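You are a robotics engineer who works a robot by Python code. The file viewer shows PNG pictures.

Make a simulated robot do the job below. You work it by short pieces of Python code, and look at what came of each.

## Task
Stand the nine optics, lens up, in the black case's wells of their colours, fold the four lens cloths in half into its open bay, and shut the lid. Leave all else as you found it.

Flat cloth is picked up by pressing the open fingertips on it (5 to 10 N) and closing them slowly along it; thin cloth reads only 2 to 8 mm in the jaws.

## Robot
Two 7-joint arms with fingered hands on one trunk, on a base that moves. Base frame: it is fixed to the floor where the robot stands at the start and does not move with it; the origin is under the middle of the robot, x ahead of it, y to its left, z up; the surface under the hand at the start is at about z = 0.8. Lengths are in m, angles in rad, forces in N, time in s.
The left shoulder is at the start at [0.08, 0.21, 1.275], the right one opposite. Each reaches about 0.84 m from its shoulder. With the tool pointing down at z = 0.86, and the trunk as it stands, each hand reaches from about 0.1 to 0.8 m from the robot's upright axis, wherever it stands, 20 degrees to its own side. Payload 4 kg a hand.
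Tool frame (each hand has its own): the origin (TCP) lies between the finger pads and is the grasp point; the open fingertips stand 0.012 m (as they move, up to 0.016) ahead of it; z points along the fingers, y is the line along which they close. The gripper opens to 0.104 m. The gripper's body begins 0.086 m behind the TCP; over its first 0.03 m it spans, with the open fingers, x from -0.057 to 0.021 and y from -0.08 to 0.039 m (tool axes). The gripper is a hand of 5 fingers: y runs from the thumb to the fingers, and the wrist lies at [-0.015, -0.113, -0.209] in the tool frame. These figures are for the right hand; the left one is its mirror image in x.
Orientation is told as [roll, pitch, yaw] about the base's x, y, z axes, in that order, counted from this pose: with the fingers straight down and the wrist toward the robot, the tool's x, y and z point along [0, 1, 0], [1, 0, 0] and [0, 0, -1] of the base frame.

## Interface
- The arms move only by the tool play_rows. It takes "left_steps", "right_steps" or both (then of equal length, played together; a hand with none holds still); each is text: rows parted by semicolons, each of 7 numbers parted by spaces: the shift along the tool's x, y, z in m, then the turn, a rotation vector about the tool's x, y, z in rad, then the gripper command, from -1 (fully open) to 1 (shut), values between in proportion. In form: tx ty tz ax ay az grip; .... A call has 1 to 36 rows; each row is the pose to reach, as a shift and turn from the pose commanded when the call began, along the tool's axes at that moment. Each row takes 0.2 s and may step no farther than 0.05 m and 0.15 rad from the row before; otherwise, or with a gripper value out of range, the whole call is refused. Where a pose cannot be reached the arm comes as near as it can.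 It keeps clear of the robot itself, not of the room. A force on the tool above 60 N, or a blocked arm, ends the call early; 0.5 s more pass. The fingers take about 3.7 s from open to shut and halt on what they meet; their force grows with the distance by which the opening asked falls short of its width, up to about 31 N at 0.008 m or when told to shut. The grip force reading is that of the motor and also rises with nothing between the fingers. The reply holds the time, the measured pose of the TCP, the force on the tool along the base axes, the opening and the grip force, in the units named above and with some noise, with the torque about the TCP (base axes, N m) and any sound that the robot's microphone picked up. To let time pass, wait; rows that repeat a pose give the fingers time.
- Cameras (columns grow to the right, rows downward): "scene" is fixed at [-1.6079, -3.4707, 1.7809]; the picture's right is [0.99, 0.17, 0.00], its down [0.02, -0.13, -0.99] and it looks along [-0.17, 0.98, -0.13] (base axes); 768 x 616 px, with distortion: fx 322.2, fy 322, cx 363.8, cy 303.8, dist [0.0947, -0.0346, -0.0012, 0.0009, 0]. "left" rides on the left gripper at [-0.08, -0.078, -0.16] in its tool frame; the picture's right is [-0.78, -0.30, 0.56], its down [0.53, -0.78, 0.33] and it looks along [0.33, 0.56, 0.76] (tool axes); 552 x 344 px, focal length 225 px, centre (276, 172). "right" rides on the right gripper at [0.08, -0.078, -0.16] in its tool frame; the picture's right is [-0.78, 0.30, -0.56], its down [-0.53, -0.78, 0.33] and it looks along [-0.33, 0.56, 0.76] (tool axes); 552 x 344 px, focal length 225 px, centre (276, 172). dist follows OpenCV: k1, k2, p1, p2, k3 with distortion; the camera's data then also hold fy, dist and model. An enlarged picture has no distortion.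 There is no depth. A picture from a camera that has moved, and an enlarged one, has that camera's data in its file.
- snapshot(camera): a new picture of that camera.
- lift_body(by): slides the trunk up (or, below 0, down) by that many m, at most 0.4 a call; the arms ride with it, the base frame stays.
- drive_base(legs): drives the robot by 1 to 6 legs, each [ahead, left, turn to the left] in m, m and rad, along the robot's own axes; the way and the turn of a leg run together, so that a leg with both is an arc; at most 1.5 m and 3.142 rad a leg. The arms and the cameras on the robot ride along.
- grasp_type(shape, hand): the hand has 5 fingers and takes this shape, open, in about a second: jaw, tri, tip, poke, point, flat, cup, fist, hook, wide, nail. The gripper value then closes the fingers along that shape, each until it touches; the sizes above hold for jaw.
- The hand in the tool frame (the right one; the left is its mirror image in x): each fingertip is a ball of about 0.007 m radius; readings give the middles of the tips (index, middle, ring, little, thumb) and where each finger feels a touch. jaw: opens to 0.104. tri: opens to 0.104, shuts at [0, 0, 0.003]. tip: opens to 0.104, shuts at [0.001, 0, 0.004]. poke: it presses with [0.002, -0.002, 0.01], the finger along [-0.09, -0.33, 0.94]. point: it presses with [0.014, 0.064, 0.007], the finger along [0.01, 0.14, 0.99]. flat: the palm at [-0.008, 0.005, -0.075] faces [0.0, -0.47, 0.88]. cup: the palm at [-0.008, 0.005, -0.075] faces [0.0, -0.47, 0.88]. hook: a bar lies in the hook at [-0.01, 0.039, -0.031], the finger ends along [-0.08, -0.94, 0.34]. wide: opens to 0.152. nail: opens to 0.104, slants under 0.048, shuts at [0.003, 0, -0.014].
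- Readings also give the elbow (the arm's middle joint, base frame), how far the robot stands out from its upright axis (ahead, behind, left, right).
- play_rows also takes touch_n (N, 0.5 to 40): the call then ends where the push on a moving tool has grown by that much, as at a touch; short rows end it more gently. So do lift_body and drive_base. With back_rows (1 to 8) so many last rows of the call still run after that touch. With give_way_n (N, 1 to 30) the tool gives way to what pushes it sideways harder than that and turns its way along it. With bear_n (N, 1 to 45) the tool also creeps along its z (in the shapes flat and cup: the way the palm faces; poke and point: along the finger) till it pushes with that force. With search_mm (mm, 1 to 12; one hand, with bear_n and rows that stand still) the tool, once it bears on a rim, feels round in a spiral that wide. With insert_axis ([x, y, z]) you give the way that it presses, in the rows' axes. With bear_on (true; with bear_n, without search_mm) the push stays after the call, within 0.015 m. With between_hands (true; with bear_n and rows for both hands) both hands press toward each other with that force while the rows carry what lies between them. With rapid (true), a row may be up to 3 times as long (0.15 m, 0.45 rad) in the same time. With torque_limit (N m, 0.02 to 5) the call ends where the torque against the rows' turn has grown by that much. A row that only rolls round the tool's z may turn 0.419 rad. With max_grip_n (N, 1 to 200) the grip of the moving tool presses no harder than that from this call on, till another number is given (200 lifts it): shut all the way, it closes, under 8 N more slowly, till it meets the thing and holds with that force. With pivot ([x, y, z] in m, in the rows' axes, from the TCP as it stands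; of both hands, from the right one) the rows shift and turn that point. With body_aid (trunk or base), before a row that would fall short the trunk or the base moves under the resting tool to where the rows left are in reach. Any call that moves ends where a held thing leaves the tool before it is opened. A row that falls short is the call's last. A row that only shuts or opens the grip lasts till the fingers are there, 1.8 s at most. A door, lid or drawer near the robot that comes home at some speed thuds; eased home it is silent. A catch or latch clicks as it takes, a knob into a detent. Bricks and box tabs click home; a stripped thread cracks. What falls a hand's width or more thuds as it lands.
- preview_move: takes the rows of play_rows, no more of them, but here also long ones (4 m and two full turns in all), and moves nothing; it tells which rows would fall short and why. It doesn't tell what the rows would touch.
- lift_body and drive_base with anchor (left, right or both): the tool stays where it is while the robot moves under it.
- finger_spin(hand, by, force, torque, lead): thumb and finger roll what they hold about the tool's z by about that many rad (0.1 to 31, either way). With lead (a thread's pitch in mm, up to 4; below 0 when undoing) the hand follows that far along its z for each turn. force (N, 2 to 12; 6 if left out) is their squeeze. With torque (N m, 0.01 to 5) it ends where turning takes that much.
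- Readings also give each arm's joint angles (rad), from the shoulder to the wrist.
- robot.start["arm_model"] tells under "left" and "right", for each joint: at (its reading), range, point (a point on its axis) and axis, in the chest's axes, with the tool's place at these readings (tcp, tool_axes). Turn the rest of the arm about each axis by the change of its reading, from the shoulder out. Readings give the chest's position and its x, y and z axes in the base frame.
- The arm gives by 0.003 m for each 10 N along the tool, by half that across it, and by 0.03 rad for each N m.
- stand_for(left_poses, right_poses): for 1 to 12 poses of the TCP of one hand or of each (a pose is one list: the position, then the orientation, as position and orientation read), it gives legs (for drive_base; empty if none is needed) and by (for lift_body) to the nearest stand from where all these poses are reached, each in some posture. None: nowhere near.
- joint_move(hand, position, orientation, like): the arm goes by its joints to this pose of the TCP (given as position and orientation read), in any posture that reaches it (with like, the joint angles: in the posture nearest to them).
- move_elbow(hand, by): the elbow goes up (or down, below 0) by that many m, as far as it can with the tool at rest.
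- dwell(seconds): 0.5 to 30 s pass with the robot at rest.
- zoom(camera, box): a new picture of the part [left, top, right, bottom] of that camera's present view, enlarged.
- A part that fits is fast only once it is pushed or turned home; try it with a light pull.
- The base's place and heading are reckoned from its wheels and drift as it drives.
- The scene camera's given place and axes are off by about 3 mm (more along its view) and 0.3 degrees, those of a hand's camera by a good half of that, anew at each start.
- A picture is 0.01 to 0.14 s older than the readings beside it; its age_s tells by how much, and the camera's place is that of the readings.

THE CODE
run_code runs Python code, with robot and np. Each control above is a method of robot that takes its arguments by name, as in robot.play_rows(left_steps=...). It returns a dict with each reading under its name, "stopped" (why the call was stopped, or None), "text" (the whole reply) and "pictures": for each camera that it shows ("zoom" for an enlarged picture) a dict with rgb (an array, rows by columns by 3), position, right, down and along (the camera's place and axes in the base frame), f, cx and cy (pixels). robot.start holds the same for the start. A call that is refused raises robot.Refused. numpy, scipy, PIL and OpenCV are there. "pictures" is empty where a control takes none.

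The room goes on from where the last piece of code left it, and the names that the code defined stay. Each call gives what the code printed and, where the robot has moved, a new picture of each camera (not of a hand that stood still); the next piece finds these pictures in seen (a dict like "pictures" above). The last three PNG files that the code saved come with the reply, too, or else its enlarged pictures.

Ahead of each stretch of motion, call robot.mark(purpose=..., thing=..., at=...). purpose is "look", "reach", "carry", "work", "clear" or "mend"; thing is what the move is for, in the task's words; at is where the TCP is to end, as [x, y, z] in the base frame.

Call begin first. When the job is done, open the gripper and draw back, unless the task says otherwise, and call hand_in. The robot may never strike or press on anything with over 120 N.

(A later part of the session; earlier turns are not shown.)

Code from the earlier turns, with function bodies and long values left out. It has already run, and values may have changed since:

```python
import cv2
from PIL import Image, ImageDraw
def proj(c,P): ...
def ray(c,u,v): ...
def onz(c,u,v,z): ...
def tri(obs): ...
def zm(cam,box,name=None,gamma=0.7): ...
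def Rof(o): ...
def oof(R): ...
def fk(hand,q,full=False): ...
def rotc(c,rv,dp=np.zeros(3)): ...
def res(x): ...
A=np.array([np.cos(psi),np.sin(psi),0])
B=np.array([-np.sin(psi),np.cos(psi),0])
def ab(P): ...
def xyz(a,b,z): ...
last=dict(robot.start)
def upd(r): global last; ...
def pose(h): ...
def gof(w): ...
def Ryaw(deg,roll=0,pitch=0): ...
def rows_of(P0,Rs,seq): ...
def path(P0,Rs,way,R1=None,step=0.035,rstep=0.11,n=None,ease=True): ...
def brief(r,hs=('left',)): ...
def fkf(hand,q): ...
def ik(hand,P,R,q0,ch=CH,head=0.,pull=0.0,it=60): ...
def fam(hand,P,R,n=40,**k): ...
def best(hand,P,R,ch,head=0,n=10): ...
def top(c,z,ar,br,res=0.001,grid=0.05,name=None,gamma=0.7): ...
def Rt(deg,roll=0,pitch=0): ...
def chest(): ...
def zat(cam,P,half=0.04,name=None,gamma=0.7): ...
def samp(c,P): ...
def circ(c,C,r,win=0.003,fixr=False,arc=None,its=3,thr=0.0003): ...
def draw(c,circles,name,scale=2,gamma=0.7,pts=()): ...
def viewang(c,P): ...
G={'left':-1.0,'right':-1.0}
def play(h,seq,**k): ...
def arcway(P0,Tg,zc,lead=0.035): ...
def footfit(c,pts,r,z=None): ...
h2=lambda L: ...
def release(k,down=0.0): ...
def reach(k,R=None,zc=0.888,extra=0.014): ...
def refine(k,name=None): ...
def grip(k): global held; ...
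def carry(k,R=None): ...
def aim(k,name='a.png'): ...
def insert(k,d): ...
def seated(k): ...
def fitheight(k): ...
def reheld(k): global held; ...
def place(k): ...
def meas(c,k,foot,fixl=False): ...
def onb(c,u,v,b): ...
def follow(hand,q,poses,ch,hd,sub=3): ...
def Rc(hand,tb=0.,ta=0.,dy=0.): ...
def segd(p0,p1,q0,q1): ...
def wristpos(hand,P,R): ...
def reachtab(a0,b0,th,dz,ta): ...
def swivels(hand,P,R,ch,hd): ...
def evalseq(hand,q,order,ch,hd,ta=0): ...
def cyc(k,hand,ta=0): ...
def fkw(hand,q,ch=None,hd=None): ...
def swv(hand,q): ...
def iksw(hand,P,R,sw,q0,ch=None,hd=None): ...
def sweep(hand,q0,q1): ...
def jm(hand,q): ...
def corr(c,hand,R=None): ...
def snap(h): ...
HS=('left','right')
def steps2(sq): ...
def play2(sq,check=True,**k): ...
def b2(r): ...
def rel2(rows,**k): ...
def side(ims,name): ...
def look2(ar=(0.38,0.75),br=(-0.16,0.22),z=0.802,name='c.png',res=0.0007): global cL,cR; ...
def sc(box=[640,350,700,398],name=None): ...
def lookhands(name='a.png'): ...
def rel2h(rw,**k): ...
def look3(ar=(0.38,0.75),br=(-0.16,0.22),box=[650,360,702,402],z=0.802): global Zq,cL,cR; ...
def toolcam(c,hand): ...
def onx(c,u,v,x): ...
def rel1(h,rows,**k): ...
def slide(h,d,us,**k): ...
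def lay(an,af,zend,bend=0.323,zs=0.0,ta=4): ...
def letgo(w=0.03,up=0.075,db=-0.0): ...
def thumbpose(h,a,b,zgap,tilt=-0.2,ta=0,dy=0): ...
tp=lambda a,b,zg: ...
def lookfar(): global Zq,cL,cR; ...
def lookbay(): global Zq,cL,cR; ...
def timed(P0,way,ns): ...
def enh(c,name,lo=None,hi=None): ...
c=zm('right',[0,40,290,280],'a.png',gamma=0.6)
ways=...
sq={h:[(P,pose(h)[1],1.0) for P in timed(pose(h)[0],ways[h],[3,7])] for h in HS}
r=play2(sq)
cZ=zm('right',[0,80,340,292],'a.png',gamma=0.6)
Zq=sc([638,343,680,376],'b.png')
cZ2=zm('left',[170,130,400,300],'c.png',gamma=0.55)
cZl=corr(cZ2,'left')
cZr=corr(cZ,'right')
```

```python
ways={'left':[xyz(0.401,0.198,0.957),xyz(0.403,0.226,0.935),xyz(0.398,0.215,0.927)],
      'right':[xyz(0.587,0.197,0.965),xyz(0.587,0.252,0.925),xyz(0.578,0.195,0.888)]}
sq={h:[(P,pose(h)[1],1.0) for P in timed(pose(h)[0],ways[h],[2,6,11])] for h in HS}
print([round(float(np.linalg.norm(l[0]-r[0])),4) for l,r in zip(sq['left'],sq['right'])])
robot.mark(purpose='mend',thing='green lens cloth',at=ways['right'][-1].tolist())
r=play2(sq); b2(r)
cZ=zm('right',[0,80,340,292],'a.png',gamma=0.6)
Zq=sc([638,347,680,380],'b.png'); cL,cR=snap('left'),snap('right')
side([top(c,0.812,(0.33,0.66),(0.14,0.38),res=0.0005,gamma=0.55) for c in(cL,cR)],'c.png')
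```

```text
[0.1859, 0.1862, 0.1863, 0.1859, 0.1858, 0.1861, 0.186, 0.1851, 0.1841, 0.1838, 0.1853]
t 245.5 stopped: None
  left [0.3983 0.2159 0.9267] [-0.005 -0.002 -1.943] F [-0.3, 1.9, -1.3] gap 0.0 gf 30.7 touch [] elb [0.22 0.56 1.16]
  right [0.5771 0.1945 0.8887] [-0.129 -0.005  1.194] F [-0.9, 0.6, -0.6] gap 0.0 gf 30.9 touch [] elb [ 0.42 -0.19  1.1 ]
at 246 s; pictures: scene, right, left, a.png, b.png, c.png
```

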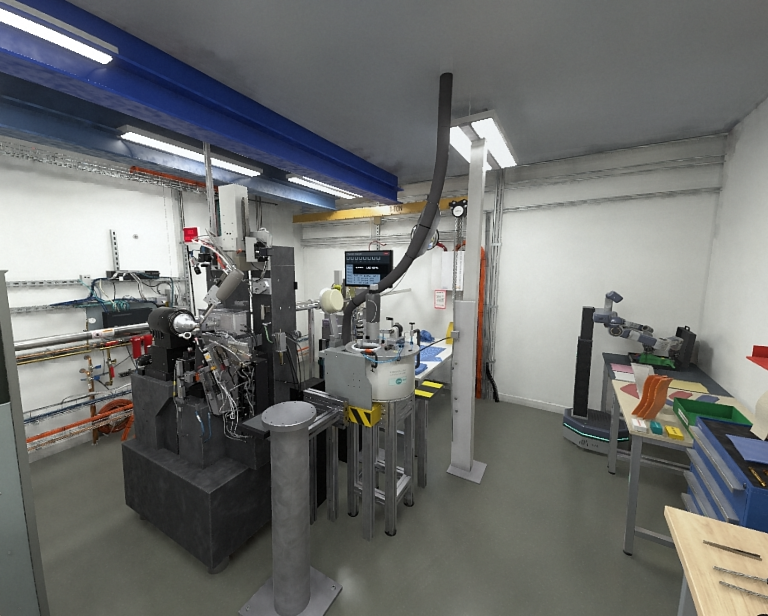

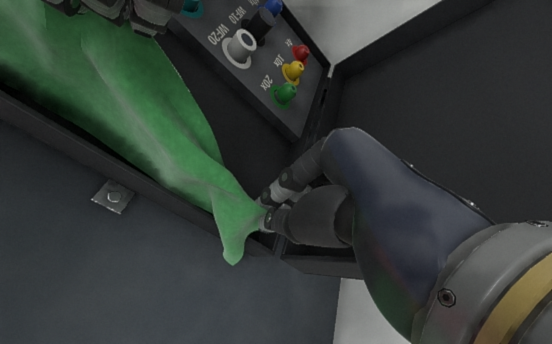

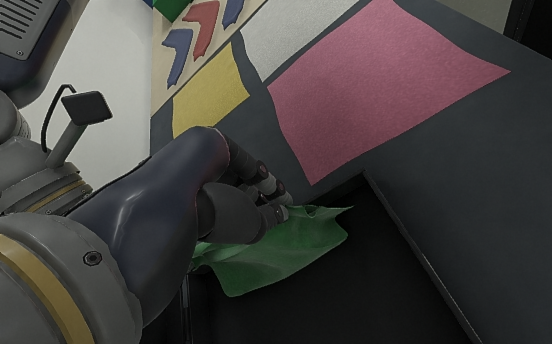

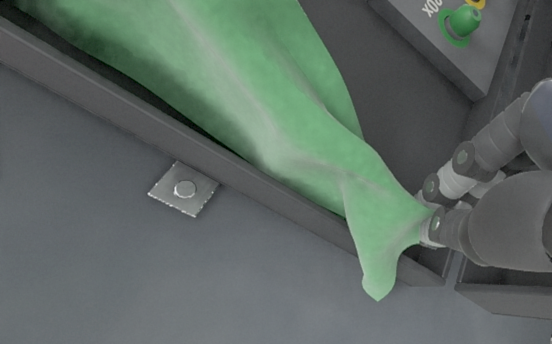

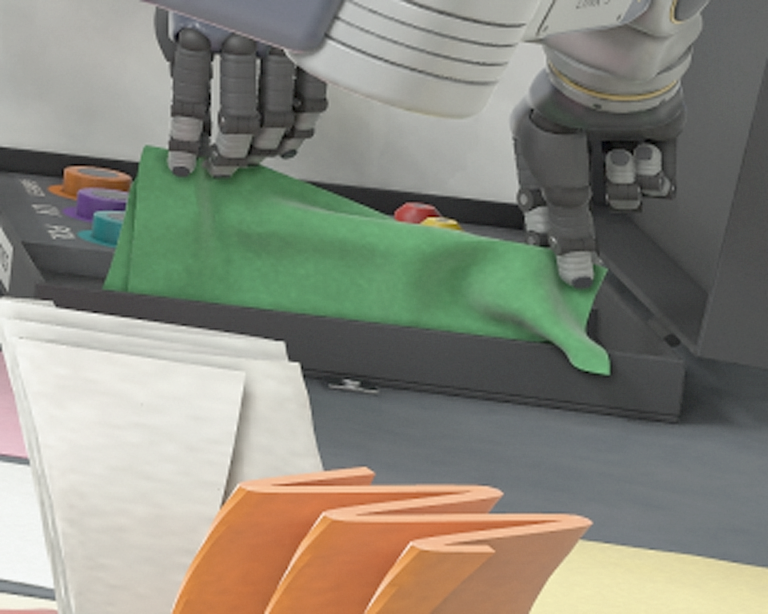

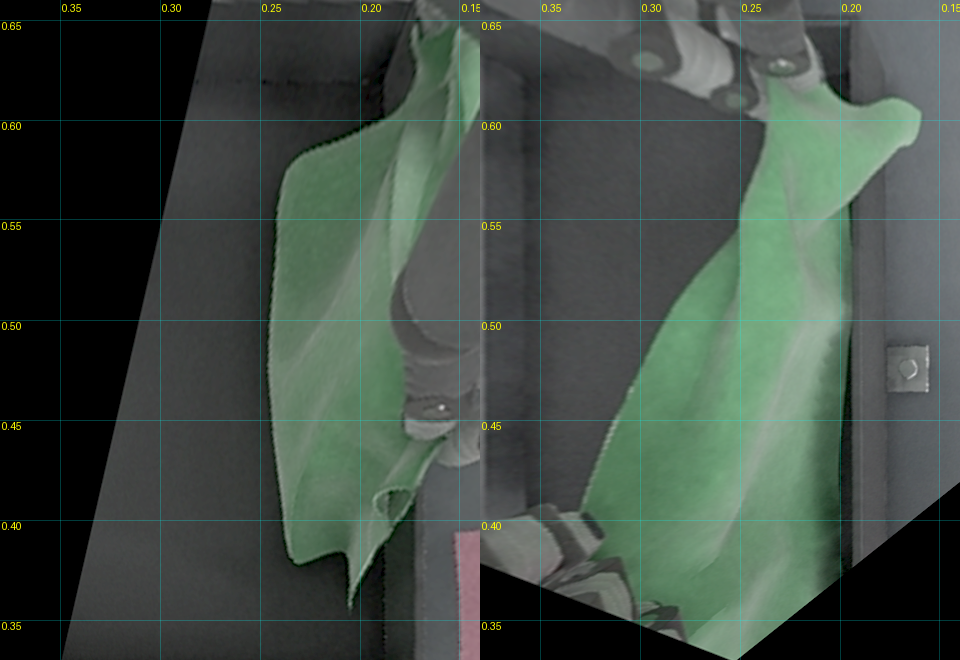

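```python
ways={'left':[xyz(0.396,0.262,0.888),xyz(0.394,0.300,0.853),xyz(0.393,0.320,0.828)],
      'right':[xyz(0.577,0.228,0.870),xyz(0.575,0.264,0.849),xyz(0.573,0.286,0.831)]}
sq={h:[(P,pose(h)[1],1.0) for P in timed(pose(h)[0],ways[h],[4,7,10])] for h in HS}
print([round(float(np.linalg.norm(l[0]-r[0])),4) for l,r in zip(sq['left'],sq['right'])])
robot.mark(purpose='carry',thing='green lens cloth',at=ways['right'][-1].tolist())
r=play2(sq); b2(r)
cZ=zm('right',[0,80,340,344],'a.png',gamma=0.6)
Zq=sc([638,347,680,380],'b.png'); cL,cR=snap('left'),snap('right')
side([top(c,0.812,(0.33,0.66),(0.14,0.38),res=0.0005,gamma=0.55) for c in(cL,cR)],'c.png')
```

```text
[0.1843, 0.1846, 0.1848, 0.185, 0.1851, 0.1849, 0.1846, 0.1842, 0.1838, 0.1832]
t 248.7 stopped: None
  left [0.3935 0.3195 0.8276] [-0.005 -0.003 -1.943] F [-0.4, -2.3, 0.3] gap 0.0 gf 31.0 touch [] elb [0.14 0.56 1.11]
  right [0.5729 0.286  0.8302] [-0.127 -0.004  1.194] F [-1.3, 1.3, 0.6] gap 0.0 gf 30.9 touch [] elb [ 0.41 -0.09  1.08]
at 249 s; pictures: scene, right, left, a.png, b.png, c.png
```

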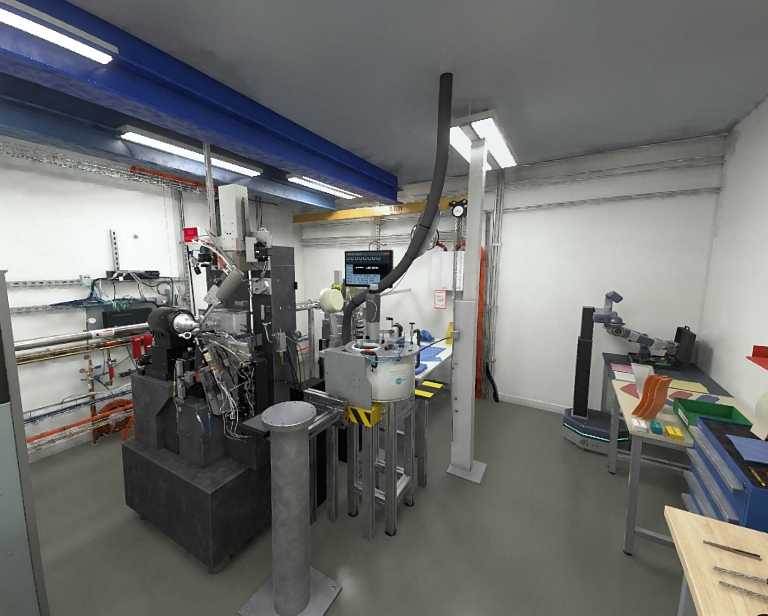

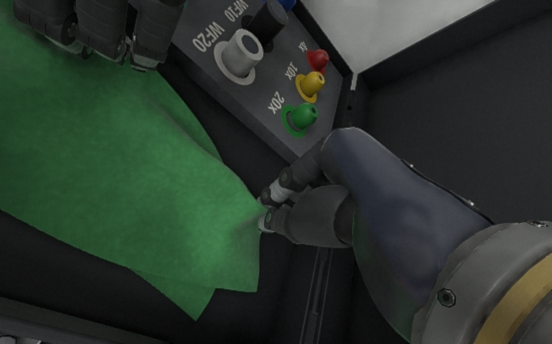

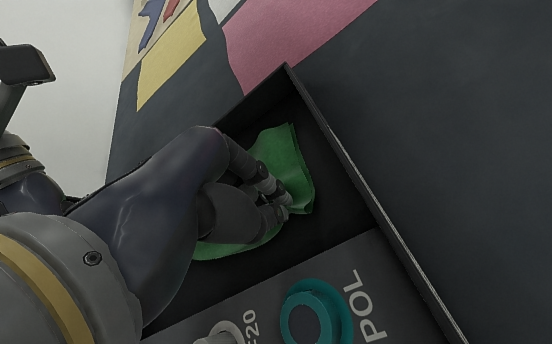

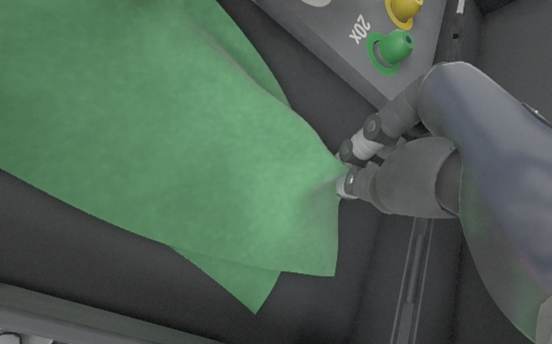

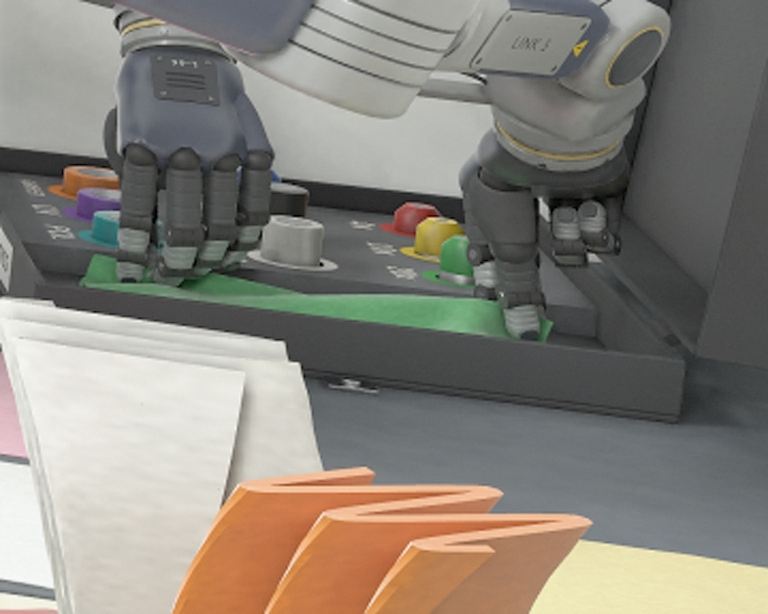

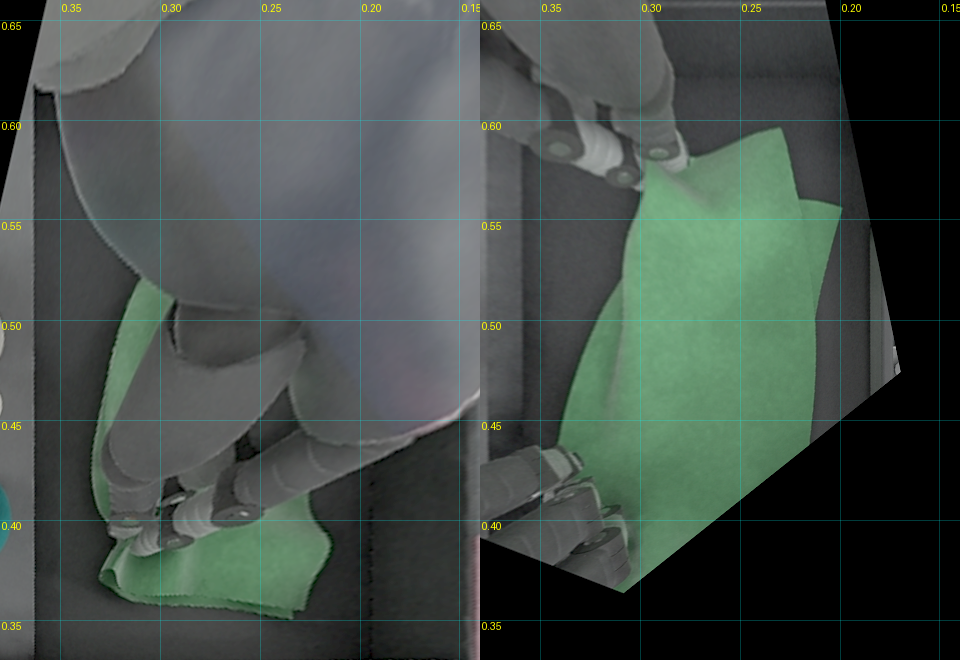

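```python
P0,Rs=pose('right'); Tg=xyz(0.565,0.266,0.827)
robot.mark(purpose='work',thing='green lens cloth',at=Tg.tolist())
r=play('right',[(P,R,1.0) for P,R in path(P0,Rs,[Tg],Rs,n=5)]); b2(r)
cZ=zm('right',[0,80,340,344],'a.png',gamma=0.6)
cL,cR=snap('left'),snap('right')
side([top(c,0.812,(0.33,0.66),(0.14,0.38),res=0.0005,gamma=0.55) for c in(cL,cR)],'c.png')
```

```text
t 250.1 stopped: None
  left [0.3936 0.3199 0.8279] [-0.005 -0.003 -1.943] F [-0.5, -0.1, -0.3] gap 0.0 gf 31.7 touch [] elb [0.14 0.56 1.11]
  right [0.5651 0.2661 0.827 ] [-0.129 -0.003  1.194] F [-0.7, 0.5, -0.6] gap 0.0 gf 30.9 touch [] elb [ 0.42 -0.12  1.08]
at 250 s; pictures: scene, right, a.png, c.png
```

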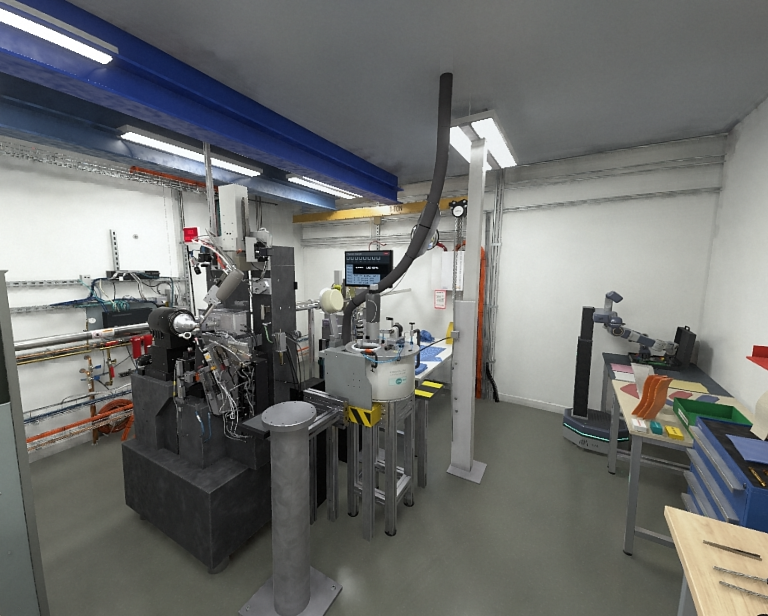

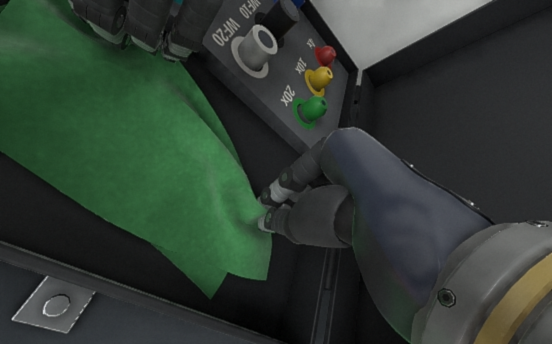

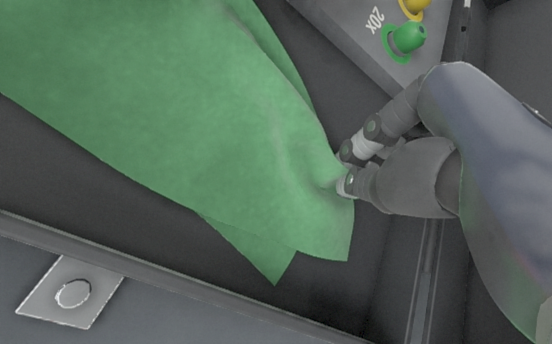

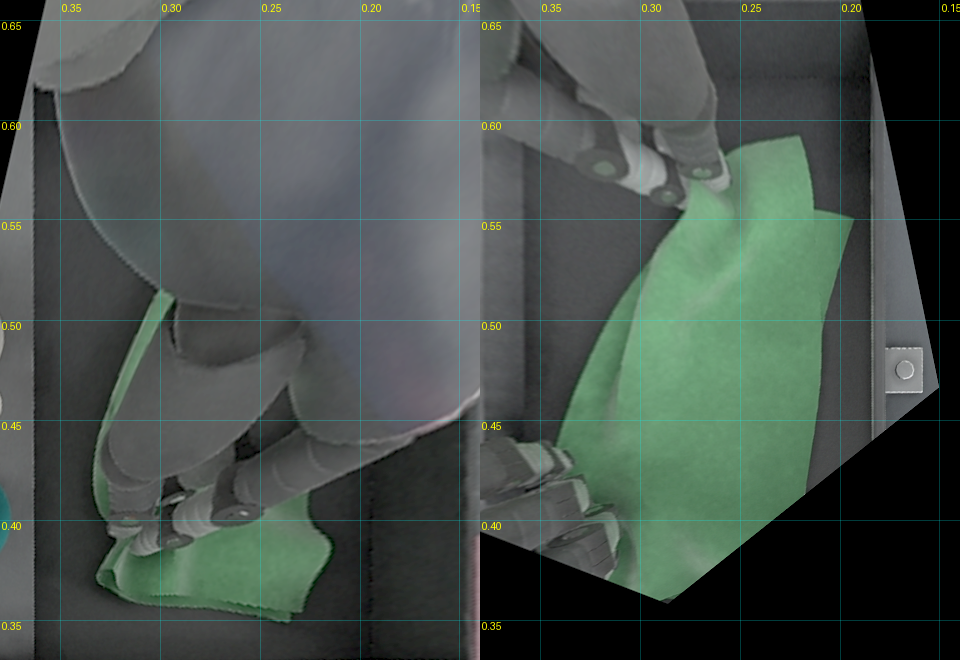

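```python
P0,Rs=pose('right'); Tg=xyz(0.574,0.302,0.826)
seq=[(P,R,1.0) for P,R in path(P0,Rs,[Tg],Rs,n=4)]
w=0.03
seq+=[(Tg+[0,0,0.002],Rs,gof(w))]*2+[(Tg+[0,0,z],Rs,gof(w)) for z in(0.004,0.008,0.015)]
Pt,Rq=thumbpose('right',0.552,0.222,0.035,tilt=-0.28,ta=5)
print(ab(Pt))
pp=path(Tg+[0,0,0.015],Rs,[Tg+[0,0,0.035]-0.004*B,Pt],Rq,n=7)
seq+=[(P,R,gof(w+(0.104-w)*min(1,(i+1)/6))) for i,(P,R) in enumerate(pp)]
robot.mark(purpose='mend',thing='green lens cloth',at=Pt.tolist())
print(robot.preview_move(right_steps=rows_of(P0,Rs,seq))['text'])
r=play('right',seq); b2(r)
cZ=zm('right',[0,80,340,344],'a.png',gamma=0.6)
cL,cR=snap('left'),snap('right')
side([top(c,0.812,(0.33,0.66),(0.14,0.38),res=0.0005,gamma=0.55) for c in(cL,cR)],'c.png')
```

```text
[0.5504 0.2781 0.8623]
every row is in reach
right fingertips at the last pose, as now bent (base frame): [[0.607, 0.062, 0.858], [0.624, 0.058, 0.859], [0.625, 0.028, 0.926], [0.635, 0.021, 0.931], [0.614, 0.051, 0.857]]
t 253.7 stopped: None
  left [0.3936 0.3199 0.8279] [-0.005 -0.003 -1.943] F [0.5, -0.6, -0.1] gap 0.0 gf 30.5 touch [] elb [0.14 0.56 1.11]
  right [0.5509 0.2787 0.8629] [-0.087 -0.274  1.21 ] F [0.2, 1.0, -1.0] gap 0.0983 gf 0.0 touch [] elb [ 0.4  -0.15  1.05]
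at 254 s; pictures: scene, right, a.png, c.png
```

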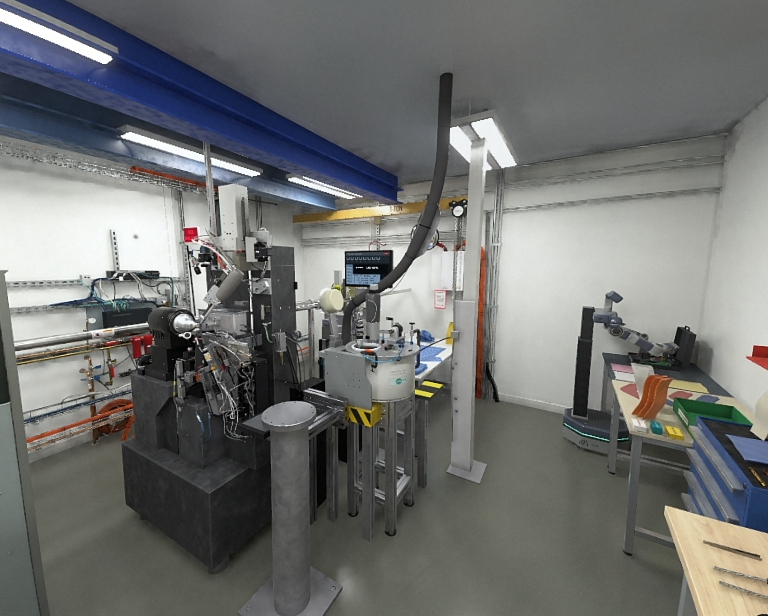

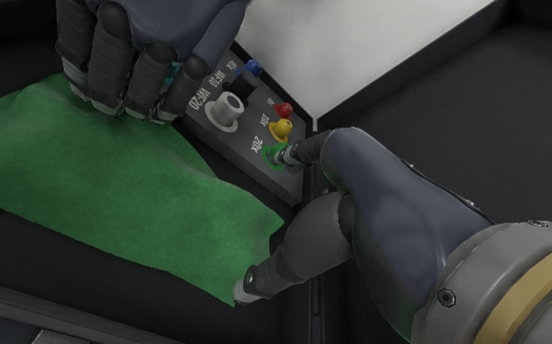

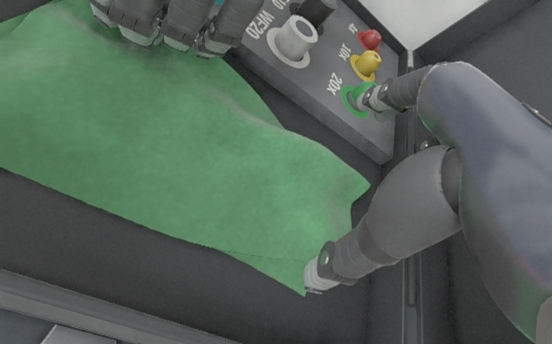

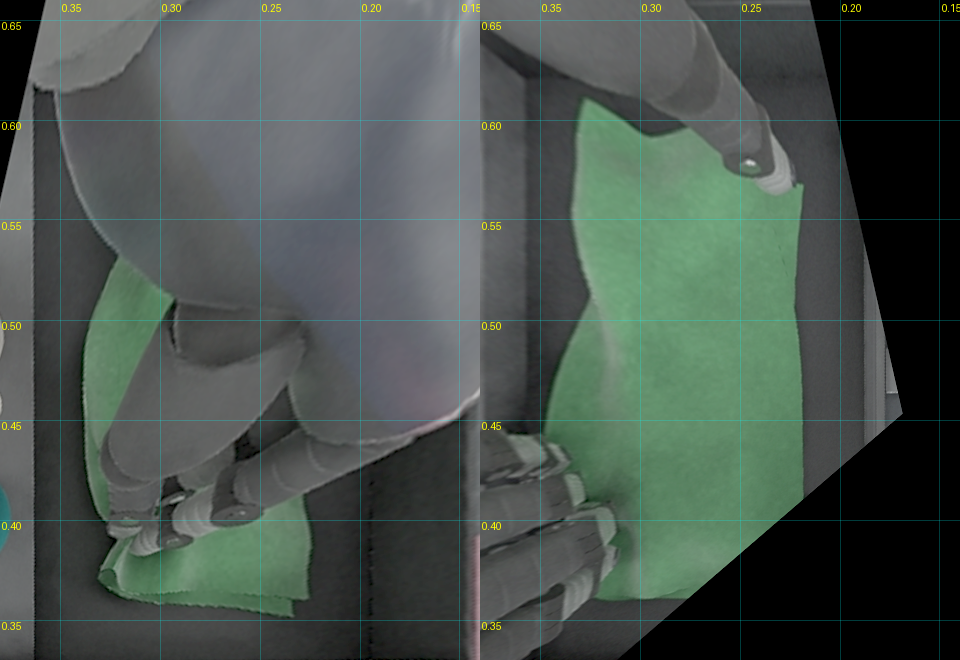

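```python
P0,Rs=pose('right'); ft=np.array(last['right_fingertips']); print(ft); print(ab(P0+ft@Rs.T))
cZ=zm('right',[180,230,300,330],'a.png',gamma=0.5); enh(cZ,'c.png')
Zq=sc([638,347,680,380],'b.png')
```

```text
[[ 0.0097  0.057   0.0031]
 [-0.009   0.0591  0.0044]
 [-0.0257 -0.0071 -0.0548]
 [-0.0372 -0.0081 -0.0629]
 [ 0.     -0.06    0.0018]]
[[0.5406 0.3344 0.8745]
 [0.5593 0.3367 0.8754]
 [0.5721 0.2568 0.9157]
 [0.5829 0.2536 0.9241]
 [0.552  0.2214 0.8449]]
at 254 s; pictures: a.png, c.png, b.png
```

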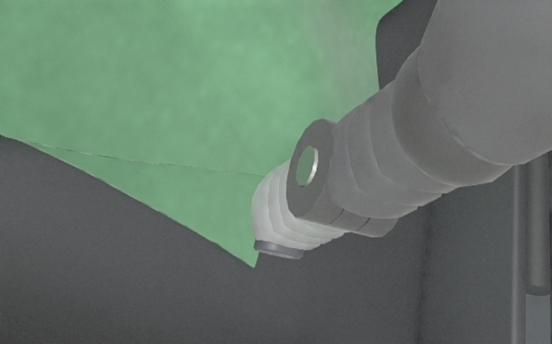

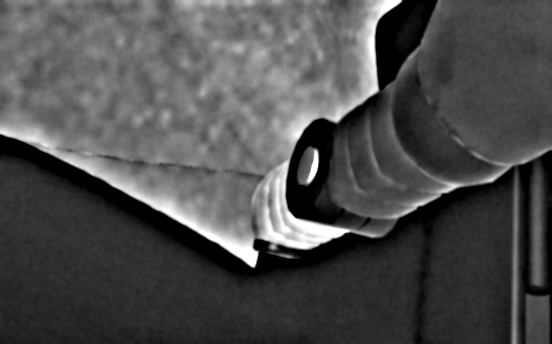

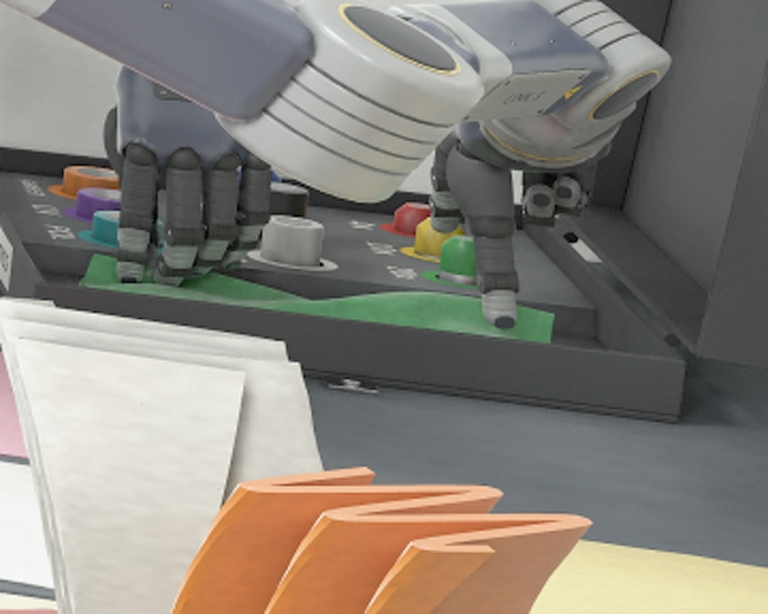

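```python
c=corr(cZ,'right')
for nm,(u,v) in dict(corner=(255,267),e1=(40,147),e2=(262,175)).items(): print(nm,np.round(ab(onz(c,u,v,0.808)),4))
C=ab(onz(c,255,267,0.808))
P0,Rs=pose('right')
Pt,Rq=thumbpose('right',C[0]-0.005,C[1]+0.0025,0.0105,tilt=-0.28,ta=5); Pt=Pt+0.001*B
robot.mark(purpose='mend',thing='green lens cloth',at=(Pt+0.026*A).tolist())
r=play('right',[(P,R,-1.0) for P,R in path(P0,Rs,[Pt+[0,0,0.008],Pt],Rq,n=4)]); 
P0,Rs=pose('right'); print(ab(P0+np.array(last['right_fingertips'])@Rs.T)[-1])
r=slide('right',0.026*A+0.006*B,[0,0,0,0,0.2,0.45,0.75,1],bear_n=4); b2(r)
P0,Rs=pose('right'); print(ab(P0+np.array(last['right_fingertips'])@Rs.T)[-1])
cZ=zm('right',[130,170,330,330],'a.png',gamma=0.5)
cL,cR=snap('left'),snap('right')
side([top(c,0.809,(0.33,0.66),(0.14,0.38),res=0.0005,gamma=0.55) for c in(cL,cR)],'c.png')
```

```text
corner [0.5702 0.2196 0.808 ]
e1 [0.5105 0.2246 0.808 ]
e2 [0.5658 0.2396 0.808 ]
[0.5652 0.2219 0.8186]
t 257.1 stopped: None
  left [0.3934 0.3198 0.828 ] [-0.005 -0.003 -1.943] F [0.2, 0.4, -1.5] gap 0.0 gf 31.4 touch [] elb [0.14 0.56 1.11]
  right [0.5896 0.2877 0.8303] [-0.092 -0.274  1.225] F [-2.1, -0.1, 2.2] gap 0.0979 gf 0.0 touch [None, None, None, None, 1] elb [ 0.4  -0.11  1.04]
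[0.591  0.2311 0.812 ]
at 258 s; pictures: scene, right, a.png, c.png
```

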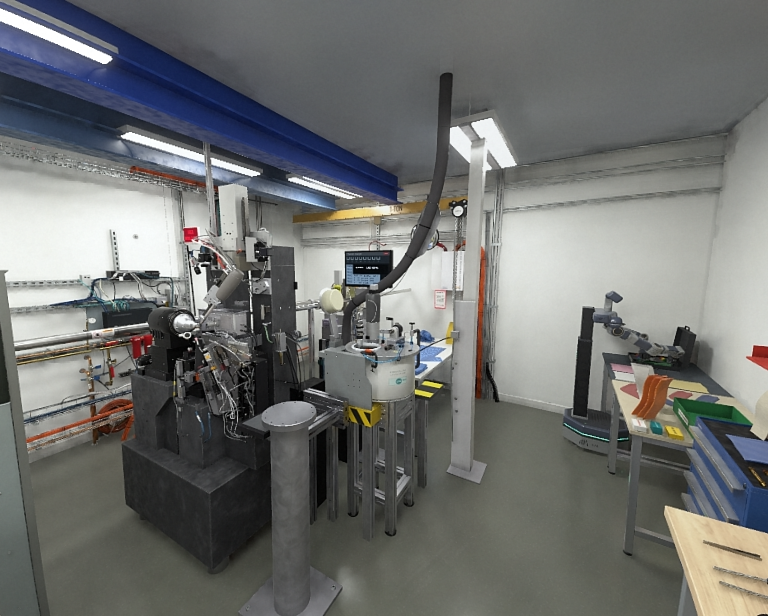

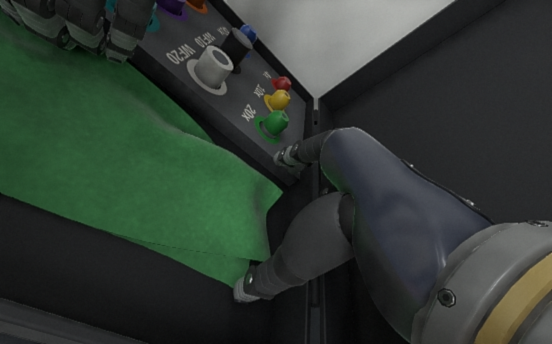

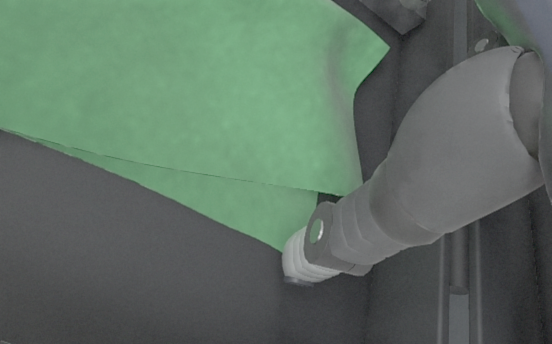

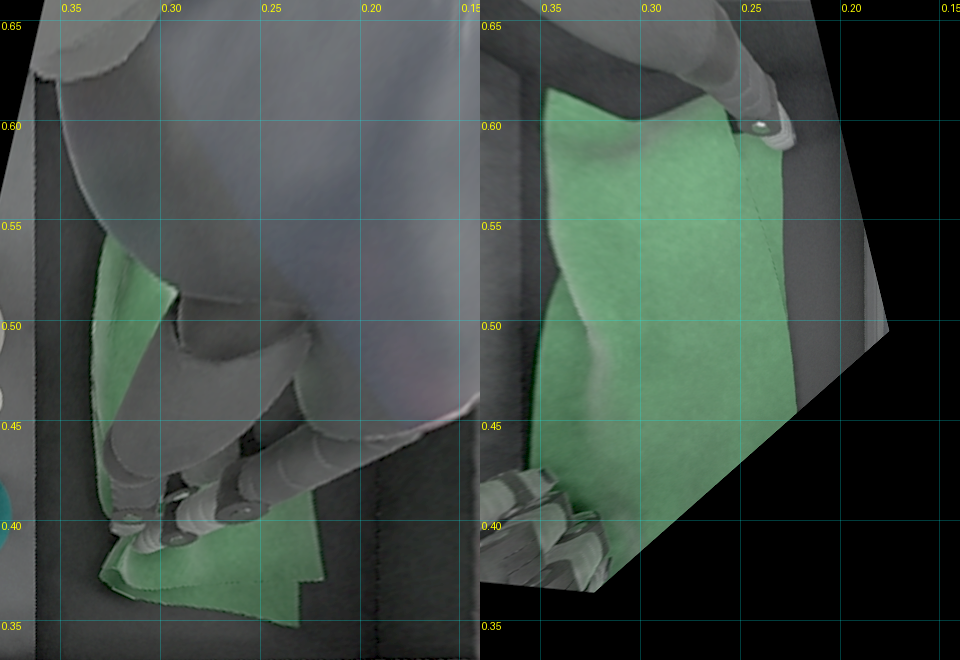

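```python
P0,Rs=pose('right')
Pt,Rq=thumbpose('right',0.596,0.270,0.022,tilt=-0.42,ta=5)
robot.mark(purpose='mend',thing='green lens cloth',at=Pt.tolist())
r=play('right',[(P,R,-1.0) for P,R in path(P0,Rs,[P0+[0,0,0.018],Pt],Rq,n=5)])
def tips(h):
    P0,Rs=pose(h); return ab(P0+np.array(last[h+'_fingertips'])@Rs.T)
print(tips('right'))
cR=snap('right'); I0=top(cR,0.809,(0.33,0.66),(0.14,0.38),res=0.0005,gamma=0.55)
P0,Rs=pose('right'); dz=0.8158-tips('right')[-1][2]
P1=P0+[0,0,dz]; d=-0.011*A-0.029*B
seq=[(P0+[0,0,dz*0.7],Rs,-1.0),(P1,Rs,-1.0)]+[(P1+d*u,Rs,-1.0) for u in(0.15,0.4,0.65,0.85,1)]
r=play('right',seq); b2(r); print(tips('right'))
cL,cR=snap('left'),snap('right')
side([I0]+[top(c,0.809,(0.33,0.66),(0.14,0.38),res=0.0005,gamma=0.55) for c in(cR,cL)],'c.png')
cZ=zm('right',[130,170,330,330],'a.png',gamma=0.5)
```

```text
[[0.5829 0.3756 0.8745]
 [0.6016 0.378  0.8758]
 [0.616  0.2933 0.9035]
 [0.6269 0.289  0.9114]
 [0.5952 0.2701 0.8284]]
t 261.0 stopped: None
  left [0.3935 0.3197 0.8279] [-0.005 -0.003 -1.943] F [-0.9, -0.3, -1.4] gap 0.0 gf 31.3 touch [] elb [0.14 0.56 1.11]
  right [0.5836 0.2939 0.8428] [-0.094 -0.426  1.232] F [0.3, 0.0, -0.1] gap 0.0971 gf 0.0 touch [] elb [ 0.39 -0.12  1.02]
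[[0.5722 0.347  0.8627]
 [0.5909 0.3495 0.864 ]
 [0.6052 0.2647 0.8917]
 [0.616  0.2604 0.8997]
 [0.5845 0.2415 0.8166]]
at 262 s; pictures: scene, right, c.png, a.png
```

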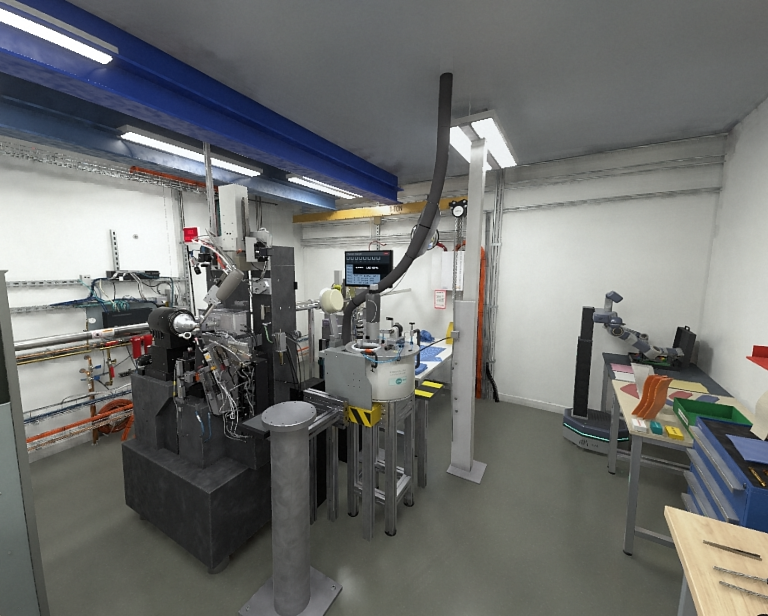

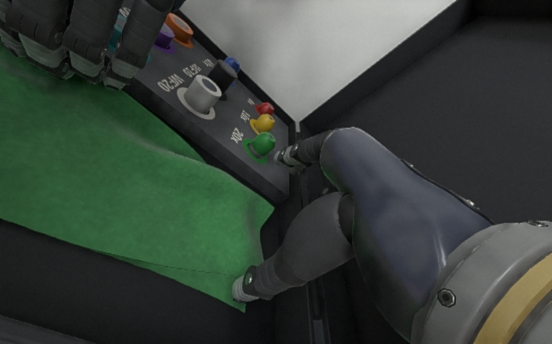

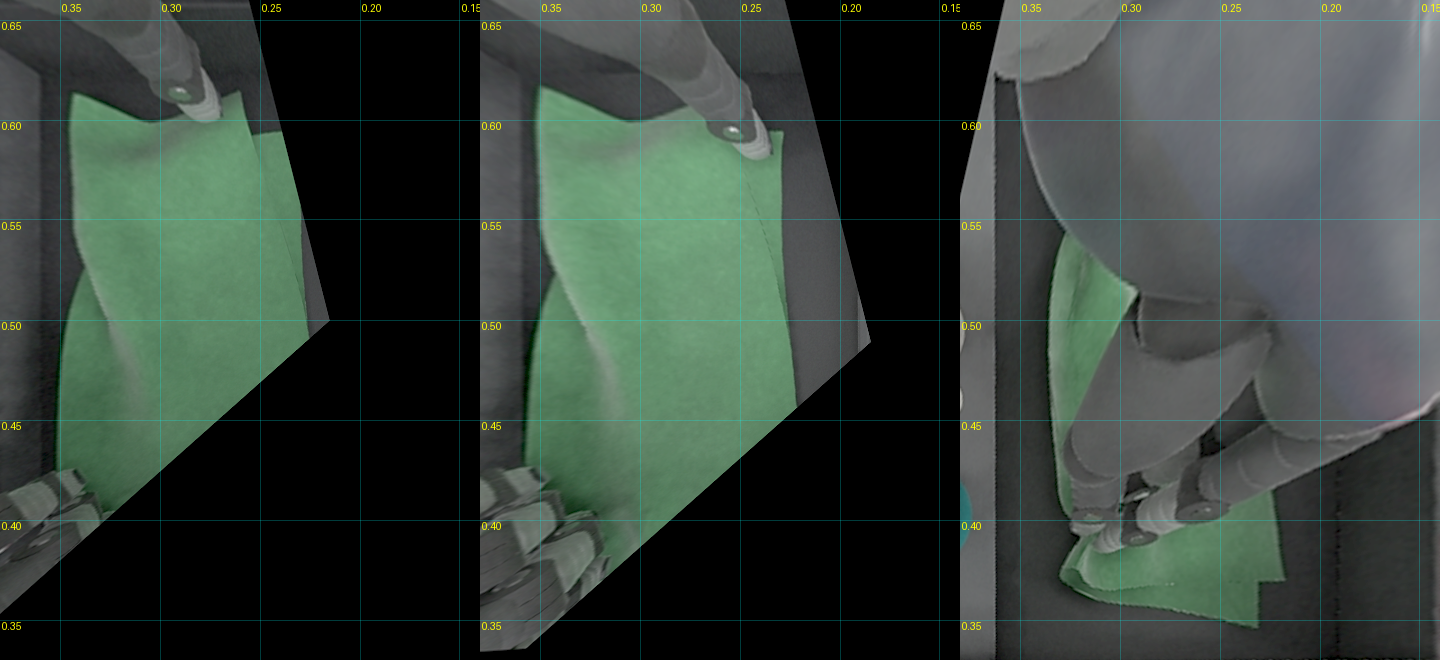

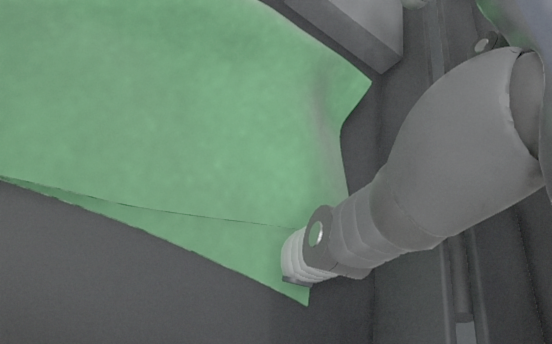

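```python
P0,Rs=pose('right'); T0=tips('right')[-1]
def tp(a,b,z): return P0+xyz(a-T0[0],b-T0[1],z-T0[2])
seq=[(tp(0.589,0.254,0.822),Rs,-1.0),(tp(0.595,0.268,0.822),Rs,-1.0),(tp(0.596,0.271,0.816),Rs,-1.0),(tp(0.596,0.271,0.8135),Rs,-1.0)]
seq+=[(tp(0.596-0.011*u,0.271-0.028*u,0.8135),Rs,-1.0) for u in(0.15,0.4,0.65,0.85,1)]
robot.mark(purpose='mend',thing='green lens cloth',at=seq[-1][0].tolist())
r=play('right',seq); b2(r); print(tips('right'))
cL,cR=snap('left'),snap('right')
side([top(c,0.809,(0.33,0.66),(0.14,0.38),res=0.0005,gamma=0.55) for c in(cR,cL)],'c.png')
cZ=zm('right',[130,170,330,330],'a.png',gamma=0.5)
```

```text
t 264.2 stopped: None
  left [0.3935 0.3198 0.8278] [-0.005 -0.003 -1.943] F [-0.8, 0.9, -1.2] gap 0.0 gf 31.4 touch [] elb [0.14 0.56 1.11]
  right [0.5835 0.2949 0.8396] [-0.094 -0.424  1.232] F [-0.2, -0.1, 0.2] gap 0.101 gf 0.1 touch [] elb [ 0.39 -0.12  1.02]
[[0.5721 0.3481 0.8594]
 [0.5908 0.3506 0.8607]
 [0.6051 0.2658 0.8886]
 [0.6159 0.2615 0.8965]
 [0.5862 0.2421 0.8134]]
at 264 s; pictures: scene, right, c.png, a.png
```

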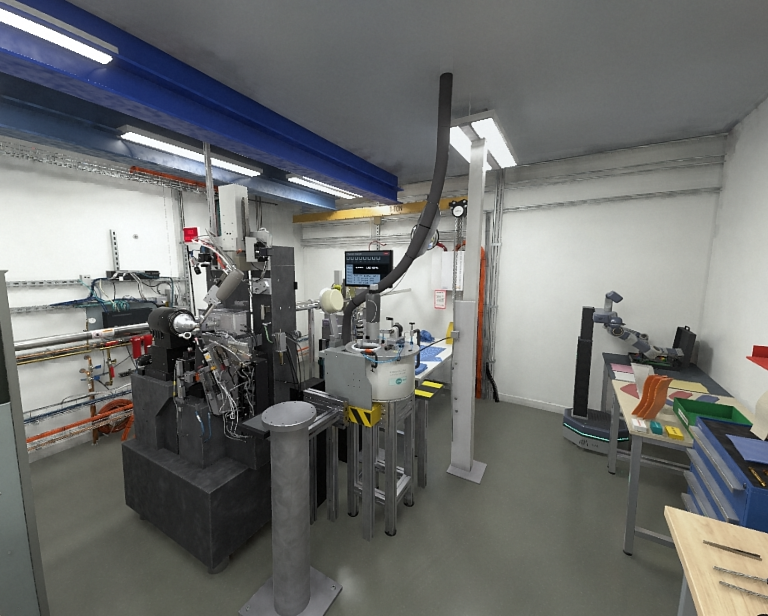

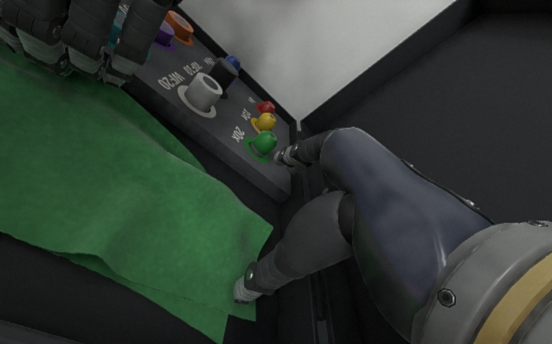

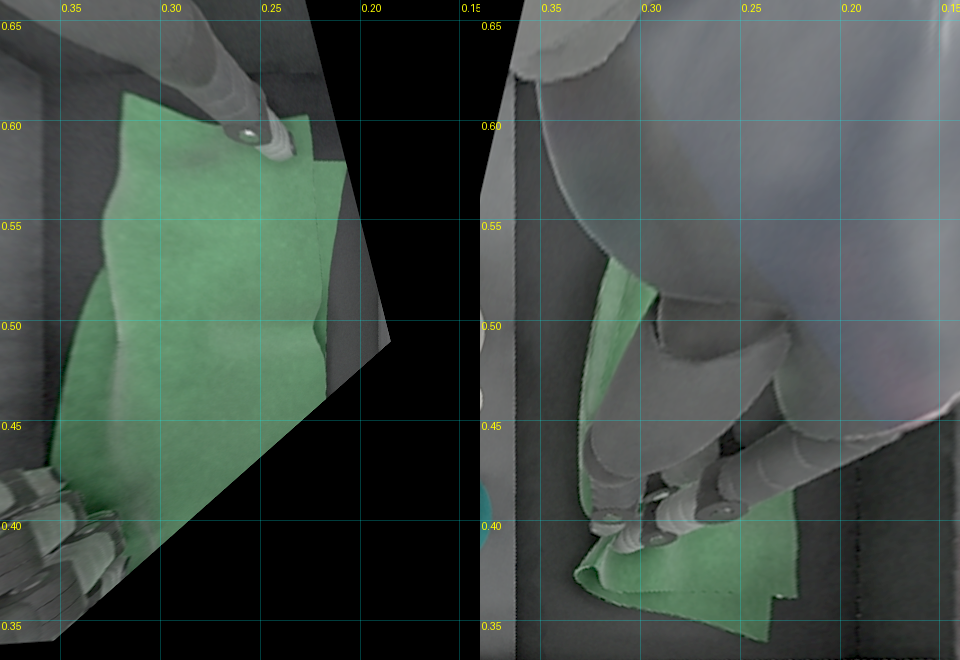

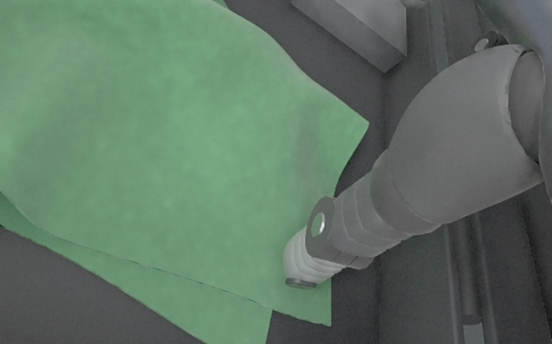

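```python
def transit(tg,zc=0.905,rel=('left',),n=20,gend=-1.0):
    "let go where needed, rise, travel together to the target poses, opening on the way"
    sq={}; w=0.03
    for h in HS:
        P0,Rs=pose(h); Pt,Rq=tg[h]
        g0=gof(w) if h in rel else G[h]
        s=[(P0+[0,0,z],Rs,g0) for z in ((0.002,0.002,0.004,0.008,0.016) if h in rel else (0.003,0.006,0.009,0.012,0.016))]
        P1=s[-1][0]; d=Pt-P1; d[2]=0; u=d/np.linalg.norm(d)
        way=[np.r_[(P1+0.006*u)[:2],P1[2]+0.6*(zc-P1[2])],np.r_[(P1+0.06*u)[:2],zc],np.r_[(Pt-0.07*u)[:2],zc-0.01],Pt]
        pp=path(P1,Rs,way,Rq,n=n)
        s+=[(P,R,g0+(gend-g0)*min(1,max(0,i-1)/(n-7))) for i,(P,R) in enumerate(pp)]
        sq[h]=s
    return sq
tg={'left':thumbpose('left',0.468,-0.208,0.035,tilt=-0.11),'right':thumbpose('right',0.652,-0.286,0.035,tilt=-0.11,ta=8)}
sq=transit(tg)
for h in HS:
    P,R,g=sq[h][-1]; s=-1 if h=='left' else 1
    sq[h]+=[(P+[0,0,-0.035],R,g),(P+[0,0,-0.035]+s*0.041*B,R,g)]
print(robot.preview_move(**steps2(sq))['text'])
```

```text
every row is in reach
left fingertips at the last pose, as now bent (base frame): [[0.312, -0.462, 0.813], [0.332, -0.465, 0.812], [0.348, -0.463, 0.819], [0.36, -0.474, 0.829], [0.323, -0.457, 0.815]]
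right fingertips at the last pose, as now bent (base frame): [[0.549, -0.356, 0.819], [0.566, -0.361, 0.821], [0.548, -0.431, 0.874], [0.557, -0.437, 0.882], [0.516, -0.468, 0.809]]
at 264 s; pictures: scene
```

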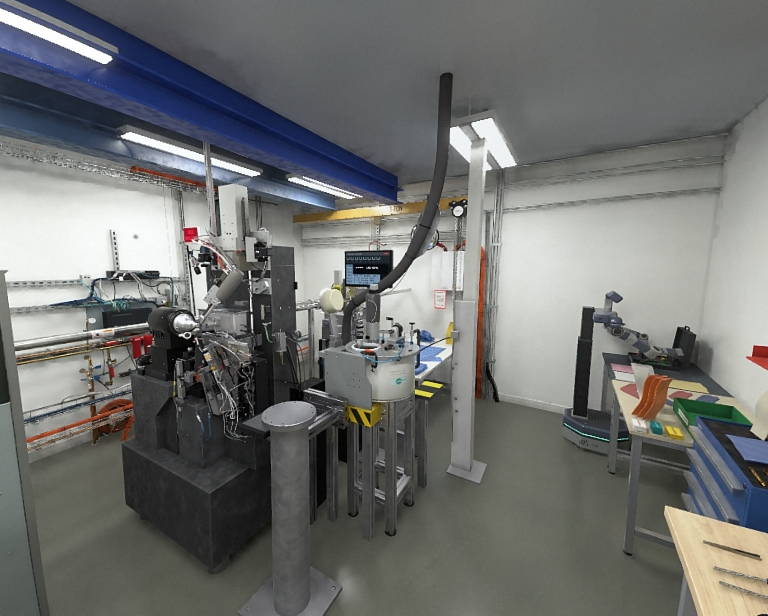

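```python
def elb(sq):
    ch,hd=chest()
    for h in HS:
        o=follow(h,np.array(last[h+'_joint angles']),[(P,R) for P,R,g in sq[h]],ch,hd)
        E=np.array([ab(x[2][3]) for x in o]); print(h,'err',round(max(x[1] for x in o),4),'elbow min z',E[:,2].min().round(3),'end',E[-1].round(2),'q',o[-1][0].round(2))
elb(sq)
sq=transit(tg)
print(max(np.linalg.norm(a[0]-b[0]) for h in HS for a,b in zip(sq[h][1:],sq[h][:-1])))
robot.mark(purpose='reach',thing='yellow lens cloth',at=tg['right'][0].tolist())
r=play2(sq); b2(r)
cL,cR=snap('left'),snap('right'); Zq=sc([622,340,712,412],'b.png')
side([top(c,0.801,(0.40,0.73),(-0.41,-0.09),res=0.0006) for c in(cL,cR,Zq)],'c.png')
```

```text
left err 0.0002 elbow min z 1.081 end [0.36 0.09 1.08] q [-0.75  1.26 -1.42  0.3   1.88 -0.7  -0.82]
right err 0.0001 elbow min z 1.02 end [ 0.34 -0.32  1.05] q [ 0.63  1.15 -1.23  0.61  1.83 -1.39 -1.82]
0.033833911553411214
t 270.4 stopped: None
  left [ 0.467  -0.2673  0.8523] [ 0.005 -0.103 -1.955] F [-2.3, -0.6, -0.6] gap 0.1034 gf 0.0 touch [] elb [0.4  0.16 1.1 ]
  right [ 0.651  -0.2274  0.8519] [-0.143 -0.117  1.21 ] F [0.4, 0.3, -0.4] gap 0.0967 gf 0.0 touch [] elb [ 0.34 -0.34  1.07]
at 271 s; pictures: scene, right, left, b.png, c.png
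```

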